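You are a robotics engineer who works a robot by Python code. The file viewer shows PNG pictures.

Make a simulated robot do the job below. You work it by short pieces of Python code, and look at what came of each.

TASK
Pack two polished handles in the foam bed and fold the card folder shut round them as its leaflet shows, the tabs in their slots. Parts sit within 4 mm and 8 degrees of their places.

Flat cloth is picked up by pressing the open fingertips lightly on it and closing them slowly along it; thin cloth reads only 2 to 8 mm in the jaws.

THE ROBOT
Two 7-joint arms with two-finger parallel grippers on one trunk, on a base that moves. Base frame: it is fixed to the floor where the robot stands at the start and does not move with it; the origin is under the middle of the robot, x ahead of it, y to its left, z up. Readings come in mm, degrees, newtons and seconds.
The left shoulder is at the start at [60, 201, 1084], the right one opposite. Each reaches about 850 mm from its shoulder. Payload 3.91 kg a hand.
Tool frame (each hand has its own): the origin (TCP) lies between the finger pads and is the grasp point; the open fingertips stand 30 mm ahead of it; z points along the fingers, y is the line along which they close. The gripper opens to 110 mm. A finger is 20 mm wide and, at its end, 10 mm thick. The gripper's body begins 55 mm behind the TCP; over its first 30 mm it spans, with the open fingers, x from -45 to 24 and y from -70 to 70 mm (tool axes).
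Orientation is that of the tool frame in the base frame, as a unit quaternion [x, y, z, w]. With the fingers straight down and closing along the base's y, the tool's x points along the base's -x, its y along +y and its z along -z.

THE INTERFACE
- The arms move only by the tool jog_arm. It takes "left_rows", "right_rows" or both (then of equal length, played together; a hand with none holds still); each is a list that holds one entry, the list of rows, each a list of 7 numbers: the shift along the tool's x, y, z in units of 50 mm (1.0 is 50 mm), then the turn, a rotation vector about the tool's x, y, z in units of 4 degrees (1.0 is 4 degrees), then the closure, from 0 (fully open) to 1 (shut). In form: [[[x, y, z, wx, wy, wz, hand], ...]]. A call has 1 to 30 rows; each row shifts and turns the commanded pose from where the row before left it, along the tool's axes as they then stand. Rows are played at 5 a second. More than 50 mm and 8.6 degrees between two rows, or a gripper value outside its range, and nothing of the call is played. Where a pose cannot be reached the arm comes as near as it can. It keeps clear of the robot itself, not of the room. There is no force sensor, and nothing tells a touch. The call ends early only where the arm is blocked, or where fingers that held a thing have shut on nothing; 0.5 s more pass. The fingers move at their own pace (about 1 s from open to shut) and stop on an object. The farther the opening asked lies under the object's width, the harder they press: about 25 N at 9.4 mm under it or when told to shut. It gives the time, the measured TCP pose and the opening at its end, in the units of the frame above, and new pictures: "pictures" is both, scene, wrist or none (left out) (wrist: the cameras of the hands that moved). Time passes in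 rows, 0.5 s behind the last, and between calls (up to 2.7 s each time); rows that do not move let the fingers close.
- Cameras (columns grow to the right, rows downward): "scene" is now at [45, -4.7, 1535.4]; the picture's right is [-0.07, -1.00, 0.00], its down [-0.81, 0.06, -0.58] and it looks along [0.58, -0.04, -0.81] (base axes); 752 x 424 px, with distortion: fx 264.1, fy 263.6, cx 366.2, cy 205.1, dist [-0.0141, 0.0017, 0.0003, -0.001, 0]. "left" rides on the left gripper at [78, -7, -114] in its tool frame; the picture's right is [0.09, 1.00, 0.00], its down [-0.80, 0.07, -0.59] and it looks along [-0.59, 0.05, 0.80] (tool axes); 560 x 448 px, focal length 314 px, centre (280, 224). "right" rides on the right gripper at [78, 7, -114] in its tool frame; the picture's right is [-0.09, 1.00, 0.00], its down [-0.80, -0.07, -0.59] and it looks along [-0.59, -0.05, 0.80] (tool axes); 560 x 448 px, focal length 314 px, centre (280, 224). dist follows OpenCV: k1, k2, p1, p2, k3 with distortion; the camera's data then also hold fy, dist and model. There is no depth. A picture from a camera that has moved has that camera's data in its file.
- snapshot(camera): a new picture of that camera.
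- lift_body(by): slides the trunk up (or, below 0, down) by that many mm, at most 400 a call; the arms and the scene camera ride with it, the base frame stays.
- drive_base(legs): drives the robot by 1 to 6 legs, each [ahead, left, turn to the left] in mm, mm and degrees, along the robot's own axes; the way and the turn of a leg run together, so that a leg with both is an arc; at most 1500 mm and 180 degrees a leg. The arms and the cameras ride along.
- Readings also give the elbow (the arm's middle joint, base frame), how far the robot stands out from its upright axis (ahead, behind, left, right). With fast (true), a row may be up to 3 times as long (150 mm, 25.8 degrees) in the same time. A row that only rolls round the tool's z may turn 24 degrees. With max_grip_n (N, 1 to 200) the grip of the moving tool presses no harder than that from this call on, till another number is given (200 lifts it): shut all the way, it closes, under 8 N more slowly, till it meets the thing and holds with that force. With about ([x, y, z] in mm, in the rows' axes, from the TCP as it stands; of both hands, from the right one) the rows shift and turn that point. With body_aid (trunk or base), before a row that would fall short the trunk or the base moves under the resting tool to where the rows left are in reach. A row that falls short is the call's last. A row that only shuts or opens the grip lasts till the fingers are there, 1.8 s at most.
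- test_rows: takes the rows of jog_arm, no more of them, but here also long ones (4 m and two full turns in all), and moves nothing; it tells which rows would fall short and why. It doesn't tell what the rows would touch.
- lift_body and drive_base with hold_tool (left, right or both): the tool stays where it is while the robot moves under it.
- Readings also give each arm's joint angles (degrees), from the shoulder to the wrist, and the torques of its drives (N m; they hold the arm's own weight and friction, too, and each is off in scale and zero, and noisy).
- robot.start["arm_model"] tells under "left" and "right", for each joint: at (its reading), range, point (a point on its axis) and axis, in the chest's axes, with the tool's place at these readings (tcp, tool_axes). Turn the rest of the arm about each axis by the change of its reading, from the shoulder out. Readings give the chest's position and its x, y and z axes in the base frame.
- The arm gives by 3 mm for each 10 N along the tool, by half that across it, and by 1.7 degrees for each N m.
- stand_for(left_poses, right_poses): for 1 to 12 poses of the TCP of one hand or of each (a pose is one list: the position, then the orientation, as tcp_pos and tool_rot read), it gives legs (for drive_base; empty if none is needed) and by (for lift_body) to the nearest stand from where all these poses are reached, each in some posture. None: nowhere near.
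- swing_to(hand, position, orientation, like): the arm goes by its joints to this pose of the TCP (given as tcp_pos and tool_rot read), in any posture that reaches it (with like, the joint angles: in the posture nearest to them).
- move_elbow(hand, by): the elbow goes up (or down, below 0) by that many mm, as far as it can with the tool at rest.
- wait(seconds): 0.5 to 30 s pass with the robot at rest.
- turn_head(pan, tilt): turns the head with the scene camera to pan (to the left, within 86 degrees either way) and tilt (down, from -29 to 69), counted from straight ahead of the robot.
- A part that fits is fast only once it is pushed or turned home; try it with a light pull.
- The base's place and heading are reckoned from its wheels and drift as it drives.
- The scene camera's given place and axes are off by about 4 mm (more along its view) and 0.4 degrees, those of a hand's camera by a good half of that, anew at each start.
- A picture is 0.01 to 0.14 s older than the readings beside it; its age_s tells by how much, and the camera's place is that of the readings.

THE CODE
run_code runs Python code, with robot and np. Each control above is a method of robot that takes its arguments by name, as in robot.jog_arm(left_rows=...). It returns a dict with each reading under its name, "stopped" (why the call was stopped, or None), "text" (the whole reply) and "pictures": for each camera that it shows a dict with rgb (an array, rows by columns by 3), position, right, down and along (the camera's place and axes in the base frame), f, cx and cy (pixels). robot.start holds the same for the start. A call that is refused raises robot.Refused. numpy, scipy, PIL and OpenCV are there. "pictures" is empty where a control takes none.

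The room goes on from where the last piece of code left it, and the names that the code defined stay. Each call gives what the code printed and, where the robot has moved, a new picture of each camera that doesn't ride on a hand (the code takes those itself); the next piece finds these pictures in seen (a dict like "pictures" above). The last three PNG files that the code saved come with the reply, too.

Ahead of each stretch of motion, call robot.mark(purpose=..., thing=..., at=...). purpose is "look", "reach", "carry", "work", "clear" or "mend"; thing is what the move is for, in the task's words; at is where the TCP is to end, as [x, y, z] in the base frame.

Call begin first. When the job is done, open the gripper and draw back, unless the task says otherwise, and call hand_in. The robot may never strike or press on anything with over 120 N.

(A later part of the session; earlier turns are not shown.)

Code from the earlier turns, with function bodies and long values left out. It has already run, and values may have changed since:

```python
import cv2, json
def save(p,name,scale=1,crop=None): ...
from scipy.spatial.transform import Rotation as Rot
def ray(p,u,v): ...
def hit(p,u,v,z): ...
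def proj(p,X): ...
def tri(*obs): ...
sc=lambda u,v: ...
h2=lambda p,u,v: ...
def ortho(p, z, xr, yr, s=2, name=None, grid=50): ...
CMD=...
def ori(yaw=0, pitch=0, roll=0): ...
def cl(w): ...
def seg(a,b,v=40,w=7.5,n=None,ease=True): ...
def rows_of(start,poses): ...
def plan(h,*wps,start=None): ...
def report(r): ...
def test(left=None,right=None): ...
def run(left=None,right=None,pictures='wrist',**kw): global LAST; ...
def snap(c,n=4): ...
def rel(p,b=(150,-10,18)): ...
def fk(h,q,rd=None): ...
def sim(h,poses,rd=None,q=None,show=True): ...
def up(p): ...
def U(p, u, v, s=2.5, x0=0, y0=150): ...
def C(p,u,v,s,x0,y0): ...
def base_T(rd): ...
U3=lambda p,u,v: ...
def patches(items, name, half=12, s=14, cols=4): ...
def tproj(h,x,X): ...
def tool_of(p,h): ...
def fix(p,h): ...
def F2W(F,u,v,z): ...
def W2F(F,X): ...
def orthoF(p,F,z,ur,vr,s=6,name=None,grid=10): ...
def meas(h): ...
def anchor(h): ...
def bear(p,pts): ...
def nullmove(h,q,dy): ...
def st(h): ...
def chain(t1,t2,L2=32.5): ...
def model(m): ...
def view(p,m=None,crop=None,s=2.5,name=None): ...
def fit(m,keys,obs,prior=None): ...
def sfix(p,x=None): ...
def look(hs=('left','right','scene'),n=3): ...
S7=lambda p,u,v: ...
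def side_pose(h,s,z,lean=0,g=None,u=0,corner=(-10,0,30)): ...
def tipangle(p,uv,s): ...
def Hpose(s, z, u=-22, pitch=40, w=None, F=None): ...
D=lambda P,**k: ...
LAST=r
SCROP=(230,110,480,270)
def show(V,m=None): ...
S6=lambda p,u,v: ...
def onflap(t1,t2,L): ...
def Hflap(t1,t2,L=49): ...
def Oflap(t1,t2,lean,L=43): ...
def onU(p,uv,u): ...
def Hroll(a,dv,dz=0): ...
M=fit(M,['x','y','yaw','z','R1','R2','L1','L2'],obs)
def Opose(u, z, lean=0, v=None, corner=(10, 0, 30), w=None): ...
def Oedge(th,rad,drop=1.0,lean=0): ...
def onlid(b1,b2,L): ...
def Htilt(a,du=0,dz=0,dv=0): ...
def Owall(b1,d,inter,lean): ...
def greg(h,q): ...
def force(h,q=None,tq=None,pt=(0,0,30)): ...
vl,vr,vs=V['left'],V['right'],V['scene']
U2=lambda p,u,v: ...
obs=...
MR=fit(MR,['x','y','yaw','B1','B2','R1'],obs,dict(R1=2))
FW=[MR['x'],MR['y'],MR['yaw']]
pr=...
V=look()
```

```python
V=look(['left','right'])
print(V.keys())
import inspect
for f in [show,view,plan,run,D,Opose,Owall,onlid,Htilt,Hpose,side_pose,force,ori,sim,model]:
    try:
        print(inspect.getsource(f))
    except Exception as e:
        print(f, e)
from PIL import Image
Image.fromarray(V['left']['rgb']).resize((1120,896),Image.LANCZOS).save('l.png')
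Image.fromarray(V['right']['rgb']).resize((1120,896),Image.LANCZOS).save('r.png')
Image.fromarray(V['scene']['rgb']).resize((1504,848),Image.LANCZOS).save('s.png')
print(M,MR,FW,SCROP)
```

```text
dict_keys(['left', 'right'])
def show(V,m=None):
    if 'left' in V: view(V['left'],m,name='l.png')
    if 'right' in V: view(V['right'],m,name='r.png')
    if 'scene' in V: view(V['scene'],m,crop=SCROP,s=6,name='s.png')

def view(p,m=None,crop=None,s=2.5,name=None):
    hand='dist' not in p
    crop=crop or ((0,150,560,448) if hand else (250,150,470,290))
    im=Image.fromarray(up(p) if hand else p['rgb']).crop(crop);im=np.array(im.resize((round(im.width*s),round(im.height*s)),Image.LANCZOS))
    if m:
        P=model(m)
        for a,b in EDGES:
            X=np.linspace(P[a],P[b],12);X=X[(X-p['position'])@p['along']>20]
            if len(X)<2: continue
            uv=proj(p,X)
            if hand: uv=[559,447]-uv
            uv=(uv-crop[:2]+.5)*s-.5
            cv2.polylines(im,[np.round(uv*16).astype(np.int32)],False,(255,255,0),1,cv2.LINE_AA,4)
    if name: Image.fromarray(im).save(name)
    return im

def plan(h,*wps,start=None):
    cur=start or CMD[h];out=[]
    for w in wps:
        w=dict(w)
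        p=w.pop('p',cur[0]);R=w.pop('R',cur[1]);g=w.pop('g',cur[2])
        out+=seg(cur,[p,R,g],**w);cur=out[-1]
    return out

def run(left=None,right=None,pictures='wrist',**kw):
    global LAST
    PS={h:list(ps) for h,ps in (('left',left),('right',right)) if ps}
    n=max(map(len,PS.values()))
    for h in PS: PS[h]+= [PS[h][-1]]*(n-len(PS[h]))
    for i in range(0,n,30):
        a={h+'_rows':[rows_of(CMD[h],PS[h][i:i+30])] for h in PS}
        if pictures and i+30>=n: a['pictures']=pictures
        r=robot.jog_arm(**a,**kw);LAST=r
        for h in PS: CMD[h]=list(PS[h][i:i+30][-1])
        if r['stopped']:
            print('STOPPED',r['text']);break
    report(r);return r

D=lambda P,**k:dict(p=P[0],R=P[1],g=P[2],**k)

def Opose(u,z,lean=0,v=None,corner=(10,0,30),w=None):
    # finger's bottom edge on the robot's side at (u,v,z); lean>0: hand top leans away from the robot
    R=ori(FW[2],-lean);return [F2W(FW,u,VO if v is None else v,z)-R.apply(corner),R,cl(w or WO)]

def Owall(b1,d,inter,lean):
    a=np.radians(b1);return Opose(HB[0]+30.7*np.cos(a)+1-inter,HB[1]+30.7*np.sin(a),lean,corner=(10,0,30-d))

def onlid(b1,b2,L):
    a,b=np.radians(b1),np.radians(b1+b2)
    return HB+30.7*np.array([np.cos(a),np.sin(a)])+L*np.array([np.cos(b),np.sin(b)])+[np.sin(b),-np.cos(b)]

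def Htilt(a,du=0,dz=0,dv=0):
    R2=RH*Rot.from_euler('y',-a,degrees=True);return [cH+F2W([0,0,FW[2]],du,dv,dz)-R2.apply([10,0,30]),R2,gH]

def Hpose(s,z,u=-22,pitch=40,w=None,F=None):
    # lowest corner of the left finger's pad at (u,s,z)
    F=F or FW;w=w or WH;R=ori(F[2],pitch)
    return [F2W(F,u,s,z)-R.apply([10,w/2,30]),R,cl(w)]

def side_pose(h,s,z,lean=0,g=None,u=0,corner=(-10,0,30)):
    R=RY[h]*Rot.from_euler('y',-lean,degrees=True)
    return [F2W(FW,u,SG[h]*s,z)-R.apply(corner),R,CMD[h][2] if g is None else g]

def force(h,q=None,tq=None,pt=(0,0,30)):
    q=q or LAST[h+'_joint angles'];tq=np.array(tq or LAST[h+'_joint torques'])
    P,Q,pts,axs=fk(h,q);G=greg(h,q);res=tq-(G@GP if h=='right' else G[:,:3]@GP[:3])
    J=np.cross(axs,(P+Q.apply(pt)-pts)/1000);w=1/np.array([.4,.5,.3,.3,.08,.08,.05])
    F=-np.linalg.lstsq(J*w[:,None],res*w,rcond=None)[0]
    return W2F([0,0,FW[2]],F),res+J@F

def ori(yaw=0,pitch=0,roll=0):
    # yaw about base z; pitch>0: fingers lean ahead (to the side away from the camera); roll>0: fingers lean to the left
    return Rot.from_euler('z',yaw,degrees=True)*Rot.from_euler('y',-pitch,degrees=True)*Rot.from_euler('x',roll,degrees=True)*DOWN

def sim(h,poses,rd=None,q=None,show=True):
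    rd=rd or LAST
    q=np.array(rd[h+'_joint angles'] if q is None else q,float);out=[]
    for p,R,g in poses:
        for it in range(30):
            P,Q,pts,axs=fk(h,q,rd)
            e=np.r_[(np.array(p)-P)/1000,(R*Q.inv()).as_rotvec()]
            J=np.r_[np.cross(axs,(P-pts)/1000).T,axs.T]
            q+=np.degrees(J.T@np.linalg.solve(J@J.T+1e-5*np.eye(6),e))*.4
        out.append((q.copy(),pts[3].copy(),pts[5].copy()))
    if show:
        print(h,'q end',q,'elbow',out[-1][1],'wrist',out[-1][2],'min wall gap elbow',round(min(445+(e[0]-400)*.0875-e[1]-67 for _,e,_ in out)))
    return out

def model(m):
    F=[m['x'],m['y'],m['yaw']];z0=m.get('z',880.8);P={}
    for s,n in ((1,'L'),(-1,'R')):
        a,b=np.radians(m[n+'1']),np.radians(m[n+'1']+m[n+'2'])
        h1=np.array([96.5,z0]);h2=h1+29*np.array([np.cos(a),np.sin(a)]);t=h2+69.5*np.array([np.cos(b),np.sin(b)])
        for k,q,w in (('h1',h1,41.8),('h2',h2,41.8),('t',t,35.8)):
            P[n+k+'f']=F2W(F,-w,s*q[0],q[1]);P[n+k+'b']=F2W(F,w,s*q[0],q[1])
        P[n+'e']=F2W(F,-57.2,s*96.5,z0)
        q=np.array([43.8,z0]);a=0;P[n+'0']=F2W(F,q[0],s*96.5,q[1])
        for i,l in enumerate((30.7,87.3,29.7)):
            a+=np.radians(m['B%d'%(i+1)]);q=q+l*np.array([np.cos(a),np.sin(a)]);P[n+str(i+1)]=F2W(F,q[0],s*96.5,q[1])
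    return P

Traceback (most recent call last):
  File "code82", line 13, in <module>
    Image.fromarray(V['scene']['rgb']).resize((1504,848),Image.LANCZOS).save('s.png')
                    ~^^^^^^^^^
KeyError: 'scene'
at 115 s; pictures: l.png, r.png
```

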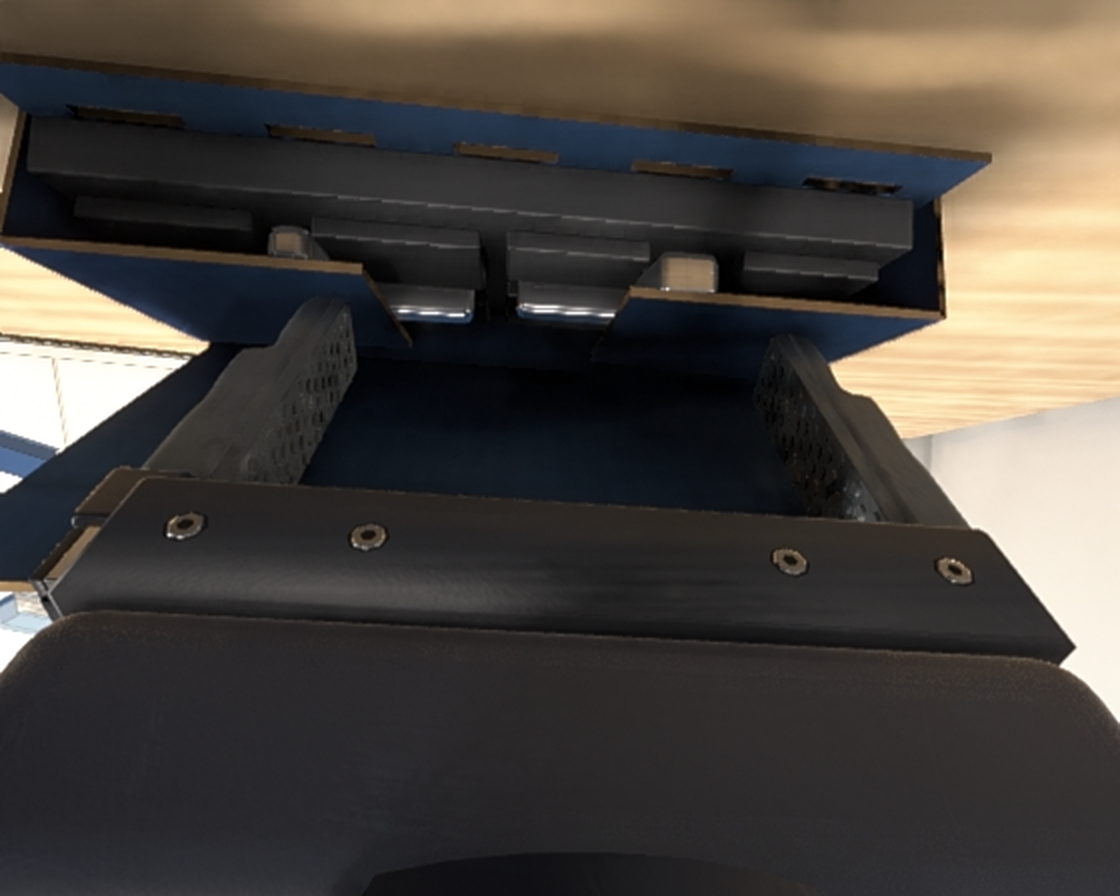

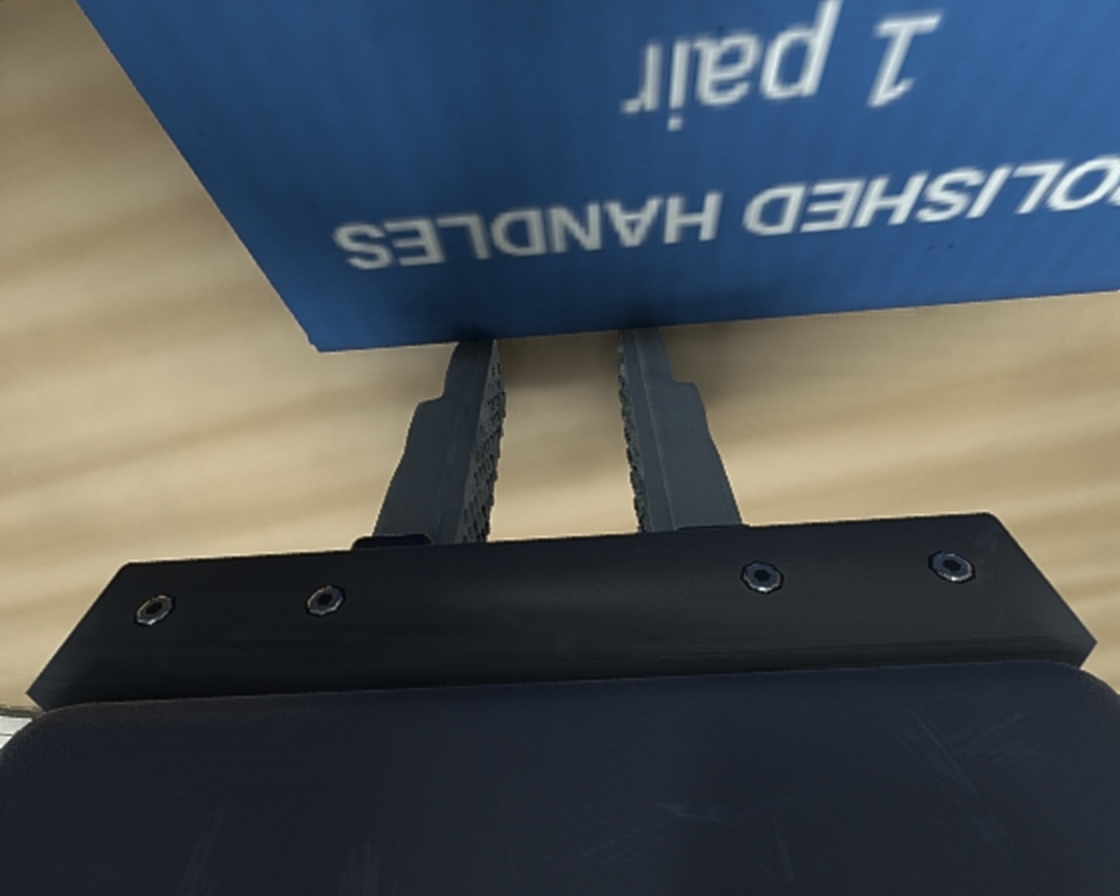

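```python
V=look(['left','right','scene'])
print(M,MR,FW,SCROP)
show(V)
print(LAST['text'])
print(CMD)
```

```text
{'x': 515.7183634230448, 'y': 118.09418468551675, 'yaw': -6.264608392308437, 'z': 879.9444031795509, 'L1': 87.0667434422746, 'L2': 95.0349650550212, 'R1': 87.54901518748787, 'R2': 94.42815857334823, 'B1': 88, 'B2': 5, 'B3': 0} {'x': 513.3244659338236, 'y': 116.64870179447516, 'yaw': -7.5705716071944895, 'z': 879.9444031795509, 'L1': 87.0667434422746, 'L2': 95.0349650550212, 'R1': 84.47300711125067, 'R2': 94.42815857334823, 'B1': 90, 'B2': 63, 'B3': -2.7844650633980077} [513.3244659338236, 116.64870179447516, -7.5705716071944895] (230, 110, 480, 270)
time: 114.7
left_tcp_pos: [480.7, 137.4, 934.2]
left_tool_rot: [0.052, 0.906, -0.019, 0.42]
left_width: 105.7
left_joint angles: [-29.0, 2.9, 13.2, 139.1, -91.3, 25.3, 91.5]
left_joint torques: [-0.1, 2.67, -0.06, 0.76, 0.86, 0.03, -0.12]
left_elbow: [127.7, 306.2, 1255.4]
right_tcp_pos: [564.8, 72.3, 936.7]
right_tool_rot: [0.067, 0.996, 0.004, -0.052]
right_width: 29.2
right_joint angles: [-35.2, 28.1, -9.4, 91.6, -9.0, 73.6, 56.6]
right_joint torques: [-5.56, -9.57, 2.7, -4.17, 1.17, 0.63, 0.02]
right_elbow: [397.2, -157.9, 1245.2]
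right joints allow a turn about the tool's z of: [160.0, -270.0]
trunk travel left (down, up): [-378.0, 212.0]
robot x, y, heading: [150.1, -10.3, 18.0]
stands out: [493.0, 287.0, 386.0, 298.0]
chest position: [150.5, -9.1, 932.7]
chest axes: [[0.9515, 0.3076, -0.001], [-0.3076, 0.9515, 0.0], [0.001, 0.0003, 1.0]]
head pan, tilt: [-4.1, 54.5]
{'left': [array([480.6, 137.1, 930.7]), Rotation.from_matrix(array([[-0.7,  0.1,  0.8],
                            [ 0.1,  1. , -0.1],
                            [-0.8,  0. , -0.7]])), 0.036363636363636376], 'right': [array([564.1,  72.3, 935. ]), Rotation.from_matrix(array([[-1. ,  0.1, -0.1],
                            [ 0.1,  1. ,  0. ],
                            [ 0.1, -0. , -1. ]])), 0.7363636363636363]}
at 115 s; pictures: l.png, r.png, s.png
```

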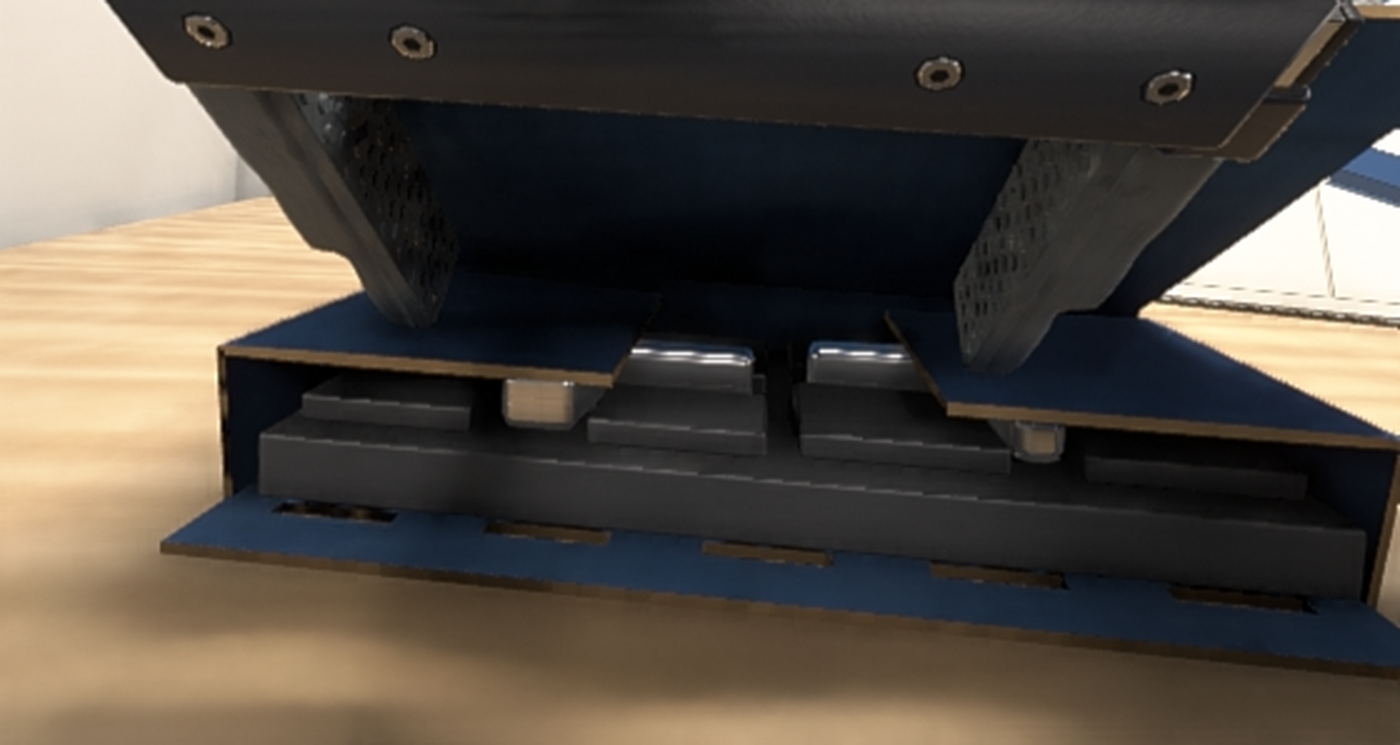

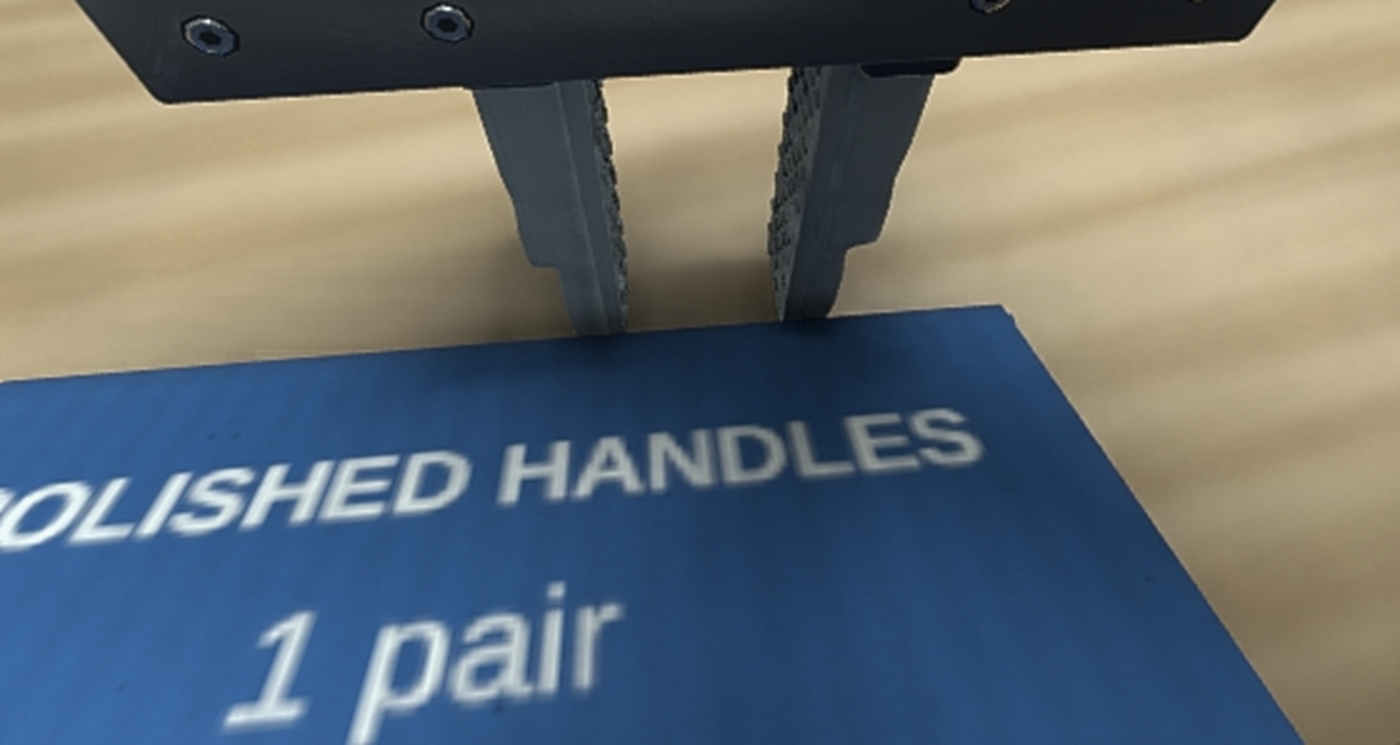

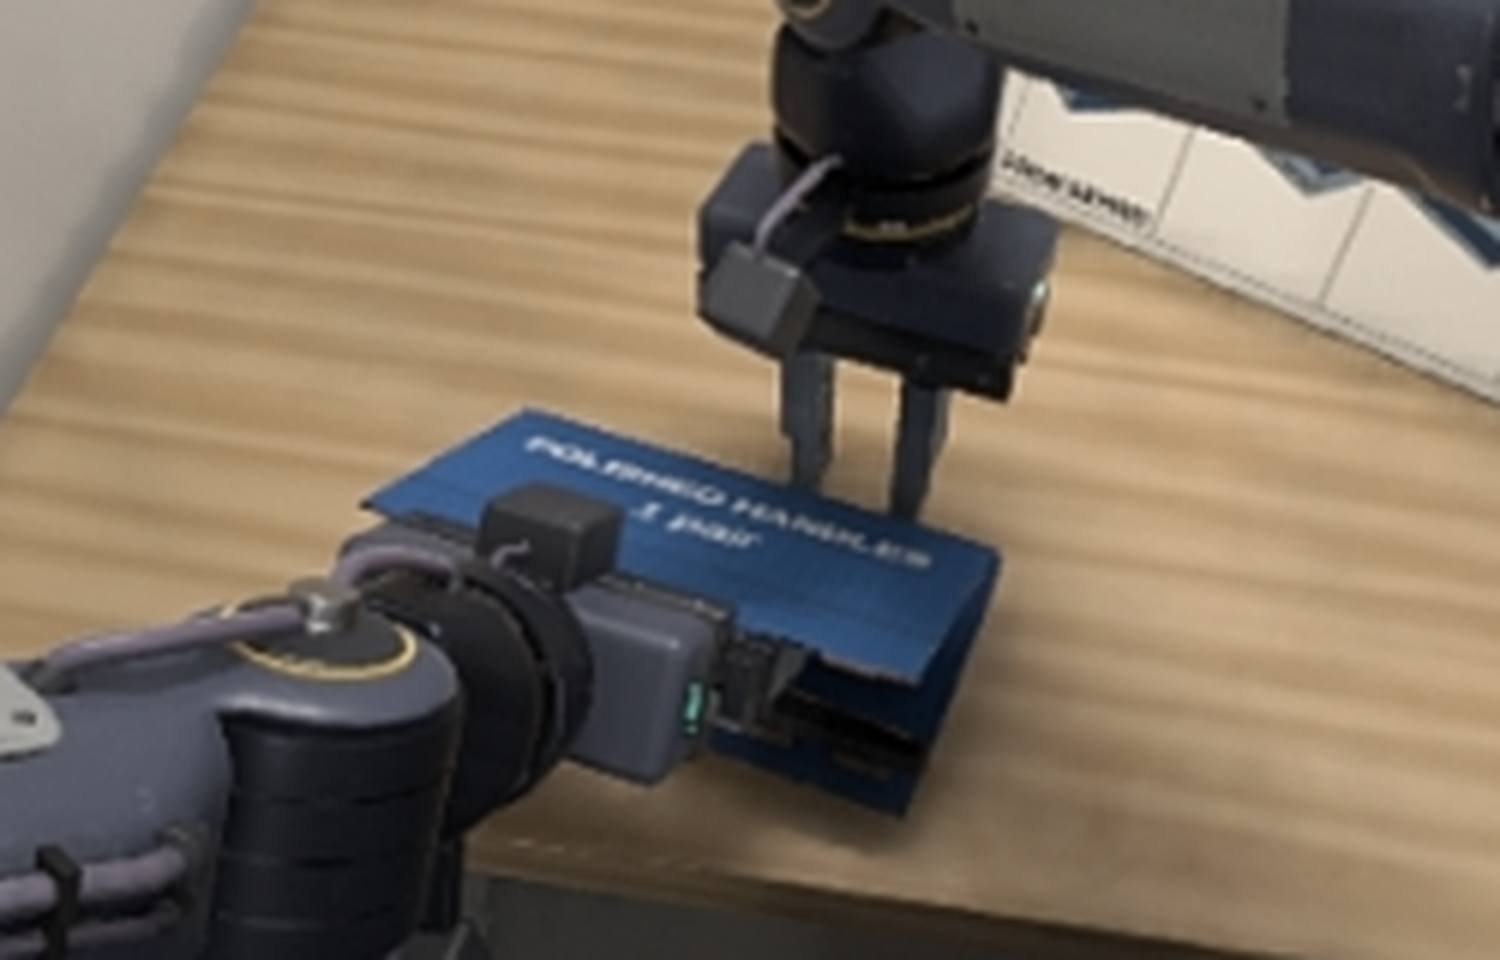

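```python
p=V['scene']
im=view(p,MR,crop=SCROP,s=6)
def s6(X): return (proj(p,X)[0]-SCROP[:2]+.5)*6-.5
for h,c in (('left',(255,0,0)),('right',(0,255,0))):
    P=np.array(LAST[h+'_tcp_pos']);R=Rot.from_quat(LAST[h+'_tool_rot'])
    for nm,t in (('cam',(78,-7 if h=='left' else 7,-114)),('-45',(-45,0,-55)),('-45b',(-45,0,-85)),('-78',(-78,0,-114)),('tip',(0,0,30)),('y+',(0,70,-55)),('y-',(0,-70,-55))):
        X=P+R.apply(t);uv=s6(X);print(h,nm,W2F(FW,X),uv)
        cv2.circle(im,tuple(int(x) for x in uv),5,c,-1);cv2.putText(im,nm,tuple(int(x) for x in uv+6),0,.7,c,2)
Image.fromarray(im).save('s.png')
print(p['position'],W2F(FW,p['position']))
for j in robot.start['arm_model']['left']['joints'] if 'joints' in robot.start['arm_model']['left'] else []: print(j)
print(robot.start['arm_model']['left'])
Image.fromarray(p['rgb']).resize((1504,848),Image.LANCZOS).save('s2.png')
print(force('left'),force('right'))
```

```text
left cam [-172.3    6.2  948.3] [448.3 929.5]
left -45 [ -47.9   15.3 1004.1] [584.2 486. ]
left -45b [ -70.8   14.7 1023.5] [542.9 503.3]
left -78 [ -71.6   14.2 1067.4] [518.8 404. ]
left tip [-12.2  16.9 914.8] [653.9 565.2]
left y+ [-78.5  85.  970.4] [358.7 560.4]
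left y- [-75.5 -54.9 969.1] [768.  689.1]
right cam [  -8.8  -30.2 1058.2] [766.3 311.3]
right -45 [107.4 -37.3 986.7] [912.8 239.8]
right -45b [ 110.5  -37.4 1016.5] [919.8 169.3]
right -78 [ 146.3  -37.5 1042. ] [957.5  46.5]
right tip [ 53.7 -37.1 906.9] [856.9 487. ]
right y+ [ 62.8  32.8 991.5] [682.4 262.6]
right y- [  62.4 -107.2  991.3] [1068.5  369.5]
[ 194.4   -1.4 1382.1] [-300.6 -159.1 1382.1]
{'at': [-2.53, 0.57, 2.72, 106.42, -20.64, 75.85, 10.85], 'range': [[-129.0, 129.0], [-84.0, 118.0], [-147.0, 147.0], [2.0, 152.0], [-164.0, 164.0], [-115.0, 115.0], [-172.0, 172.0]], 'point': [[58.9, 145.9, -150.8], [58.7, 201.0, 0.4], [59.6, 235.7, 95.6], [61.7, 316.7, 318.0], [156.8, 298.5, 293.7], [358.9, 259.8, 242.0], [359.0, 259.8, 172.0]], 'axis': [[-0.0011, 0.3426, 0.9395], [0.0445, 0.9386, -0.3422], [-0.0089, -0.3421, -0.9396], [0.0919, 0.9354, -0.3415], [-0.9526, 0.1824, 0.2434], [0.1882, 0.9821, 0.0005], [-0.0012, -0.0003, 1.0]], 'slides': [False, False, False, False, False, False, False], 'tcp': [359.2, 259.8, 37.0], 'tool_axes': [[-1.0, 0.0, -0.0012], [0.0, 1.0, 0.0003], [0.0012, 0.0003, -1.0]]}
(array([ 0.8, -0.2, 15.5]), array([-0.4,  0.6,  0.3, -0.2,  0.1,  0.1, -0.1])) (array([ 5.1, -0.4,  0.5]), array([ 0. ,  0.1, -0.1, -0. ,  0. ,  0. ,  0. ]))
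at 115 s; pictures: s.png, s2.png
```

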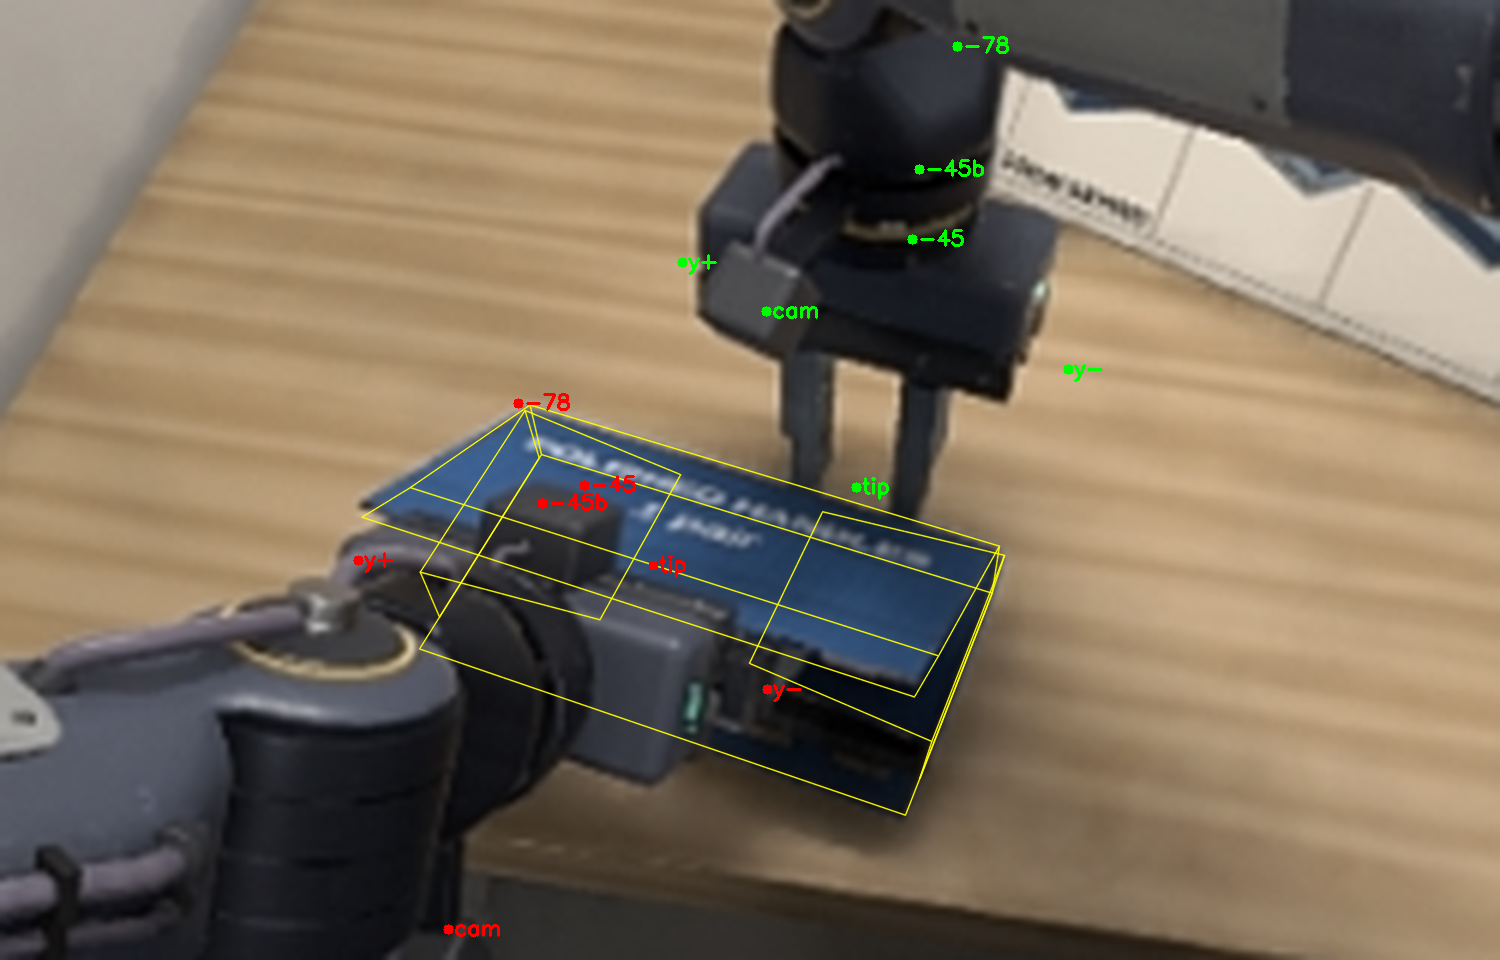

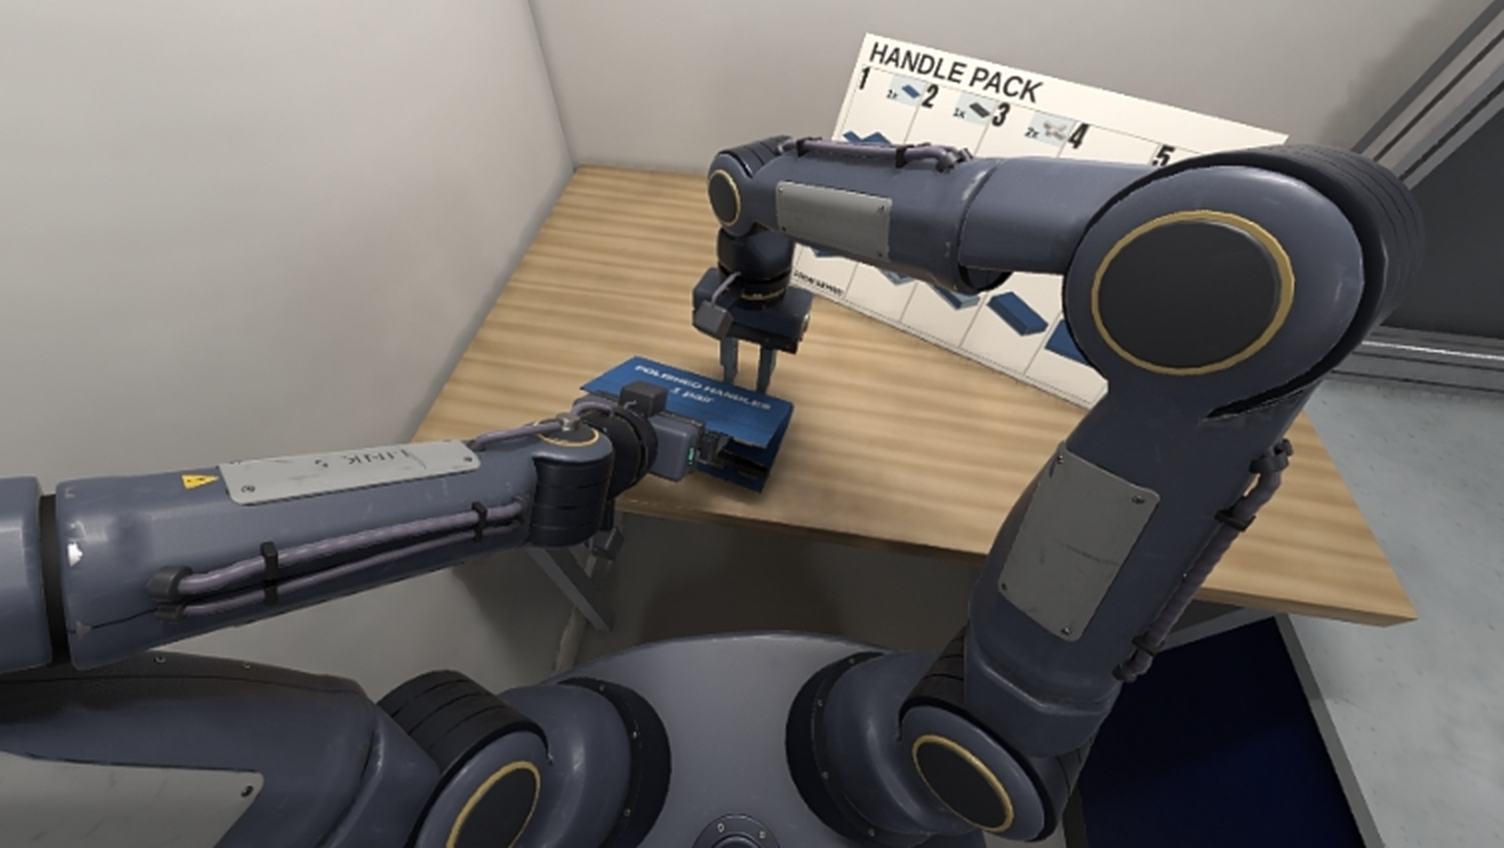

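```python
print('cmd corner',W2F(FW,CMD['right'][0]+CMD['right'][1].apply([10,0,30])))
a=Opose(43.2,910.5,7)
q=onlid(90,60,36);print(q)
b=Opose(q[0],q[1]-1.5,5,v=-56)
pr=plan('right',D(a,n=2,ease=False),D(b,n=7))
gH=cl(102.5)
pl=plan('left',dict(g=gH,n=len(pr)))
sim('right',pr)
r=test(left=pl,right=pr)
if 'short' not in r['text'] or 'no row' in r['text'].lower() or 'none' in r['text'].lower():
    robot.mark(purpose='work',thing='lid of the card folder',at=[float(x) for x in b[0]])
    run(left=pl,right=pr)
    V=look();show(V)
    print(force('left')[0],force('right')[0]);st('right')
```

```text
cmd corner [ 42.6 -37.3 906.4]
[ 13.1 929.9]
right q end [-38.6  21.9  -8.9  96.4 -10.1  75.2  60. ] elbow [ 372.6 -184.7 1254.4] wrist [ 549.1   55.4 1161.6] min wall gap elbow 535
every row is in reach
t 116.9 stopped None
left [480.6 137.8 934.2] err [0.  0.7 3.5] rot [-0.4 -0.6 -0.2] w 102.6 q [-28.9, 2.9, 13.1, 139.0, -90.8, 25.0, 90.7]
right [531.3  57.9 960.4] err [-0.1  0.1  3. ] rot [ 0.3 -0.5 -0.2] w 28.9 q [-39.0, 21.4, -8.8, 97.1, -10.4, 74.6, 60.8]
[-1.  -0.6 15.9] [3.6 2.2 2.4]
right cmd [531.4  57.8 957.4] read [531.3  57.9 960.4] cam [530.8  58.  958.8] fk [528.7  57.9 958.1] tq [-3.79, -7.51, 1.67, -3.51, 0.56, 0.86, -0.01] w 28.9
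at 117 s; pictures: scene, l.png, r.png, s.png
```

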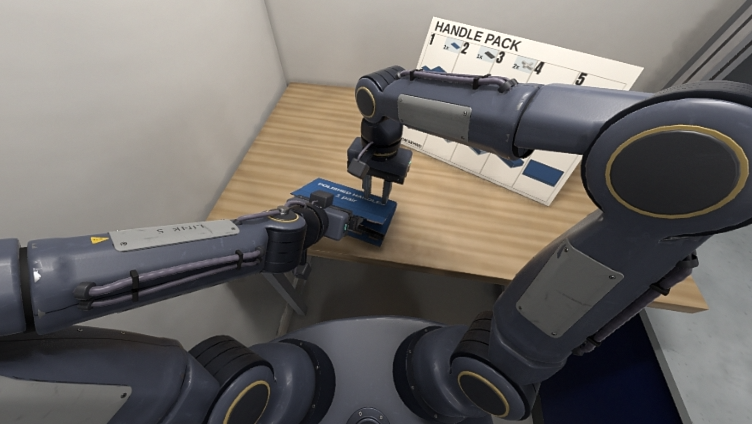

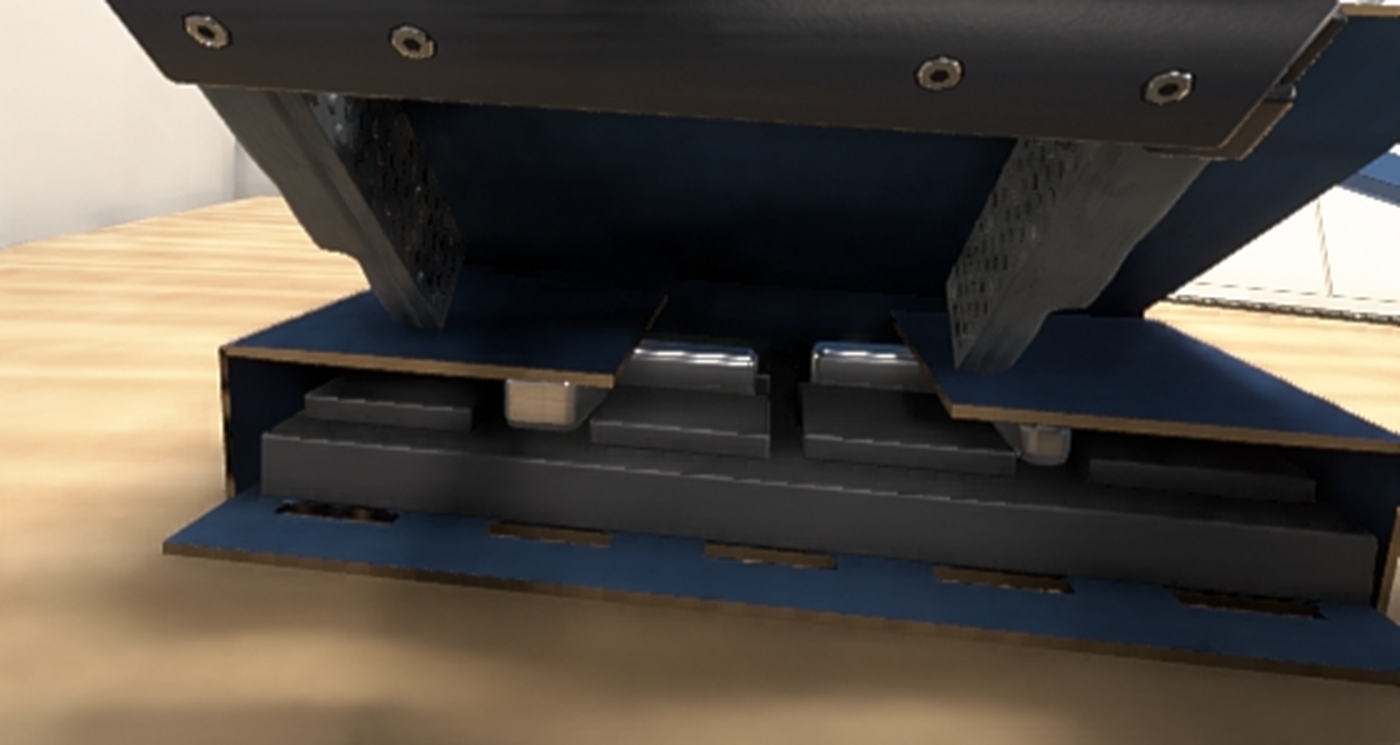

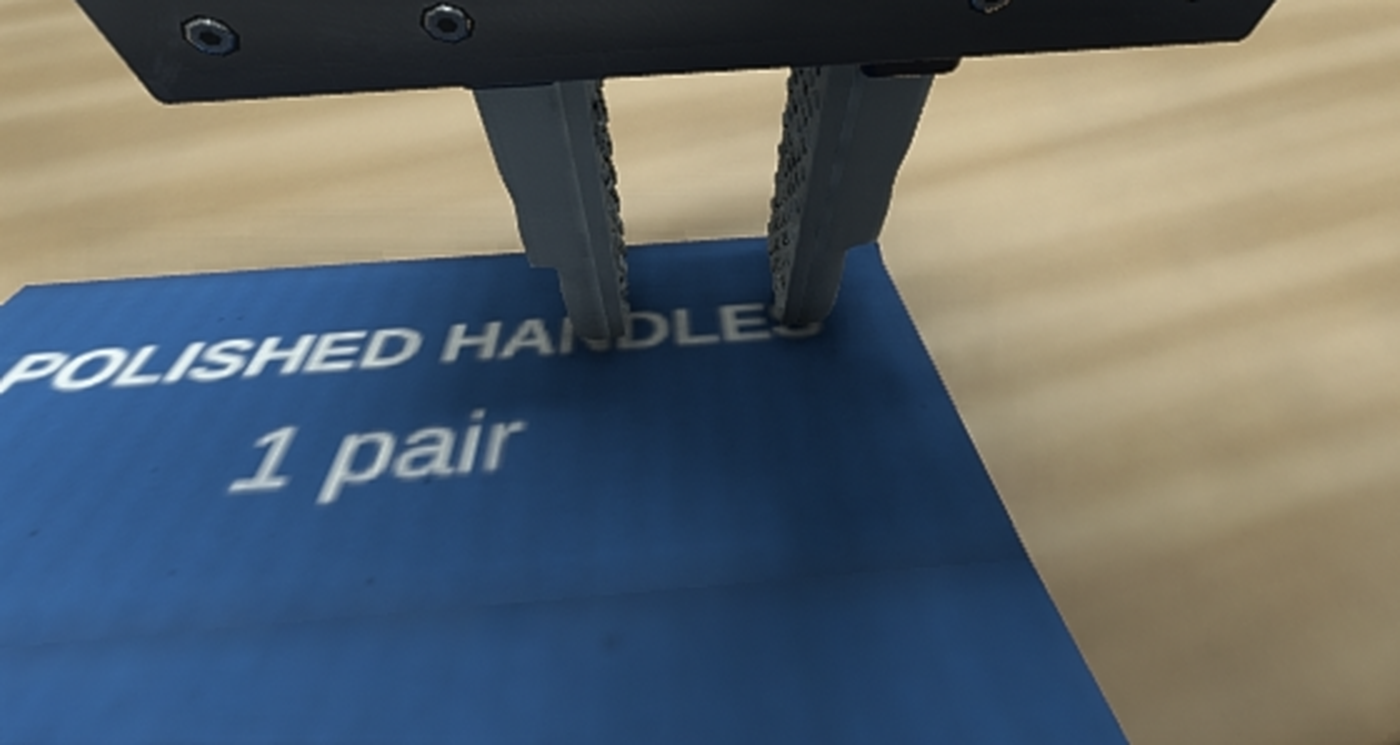

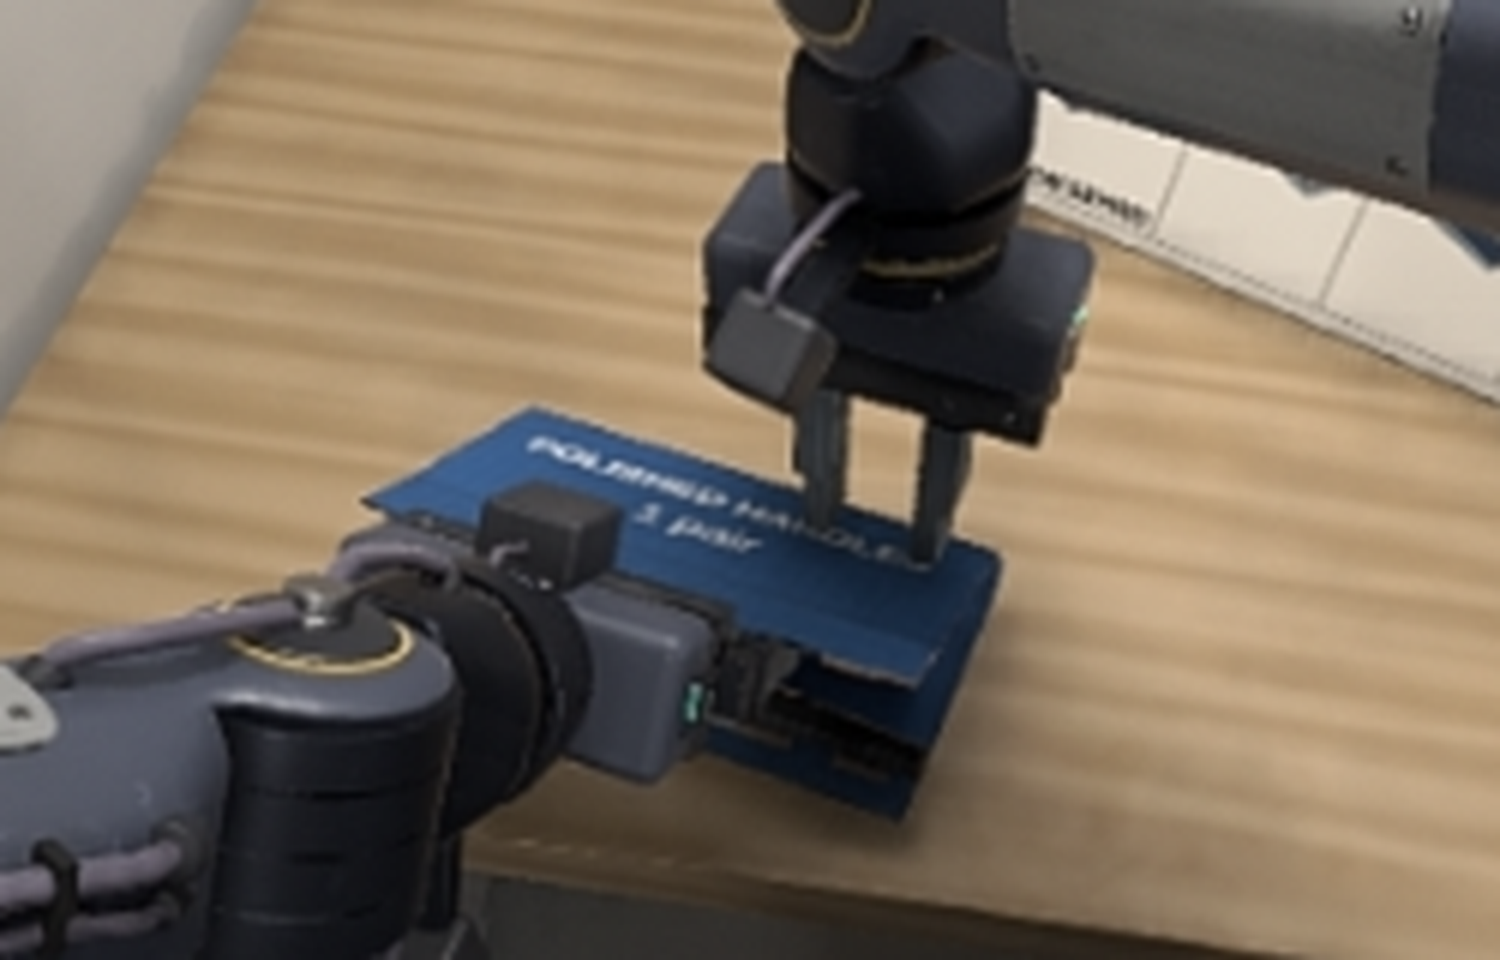

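```python
pr_,pl_,ps_=V['right'],V['left'],V['scene']
MR2=fit(MR,['x','y','yaw','B1','B2'],[('R1',U(pr_,878,240)),('L1',U(pr_,22,287)),('R2',U(pr_,1033,565))],prior=dict(x=1,y=1))
view(pl_,None,crop=(0,200,280,448),s=5,name='l.png');view(pl_,None,crop=(280,130,560,448),s=4,name='l2.png')
view(pr_,MR2,crop=(0,0,560,448),s=2,name='r.png')
P,R=meas('right');print(W2F(FW,P+R.apply([10,0,30])))
P,R=meas('left');print(W2F(FW,P+R.apply([10,51,30])),W2F(FW,P+R.apply([10,-51,30])),W2F(FW,P+R.apply([-10,-51,30])))
```

```text
{'x': 512.9, 'y': 116.3, 'yaw': -8.9, 'B1': 94.3, 'B2': 53.9} res [ 2.7 -0.5 -2.2 -0.7 -0.1 -0. ]
[ 13.  -55.7 930.5]
[-20.1  68.  908.4] [-18.3 -33.9 907.4] [ -5.4 -33.9 922.6]
at 117 s; pictures: l.png, l2.png, r.png
```

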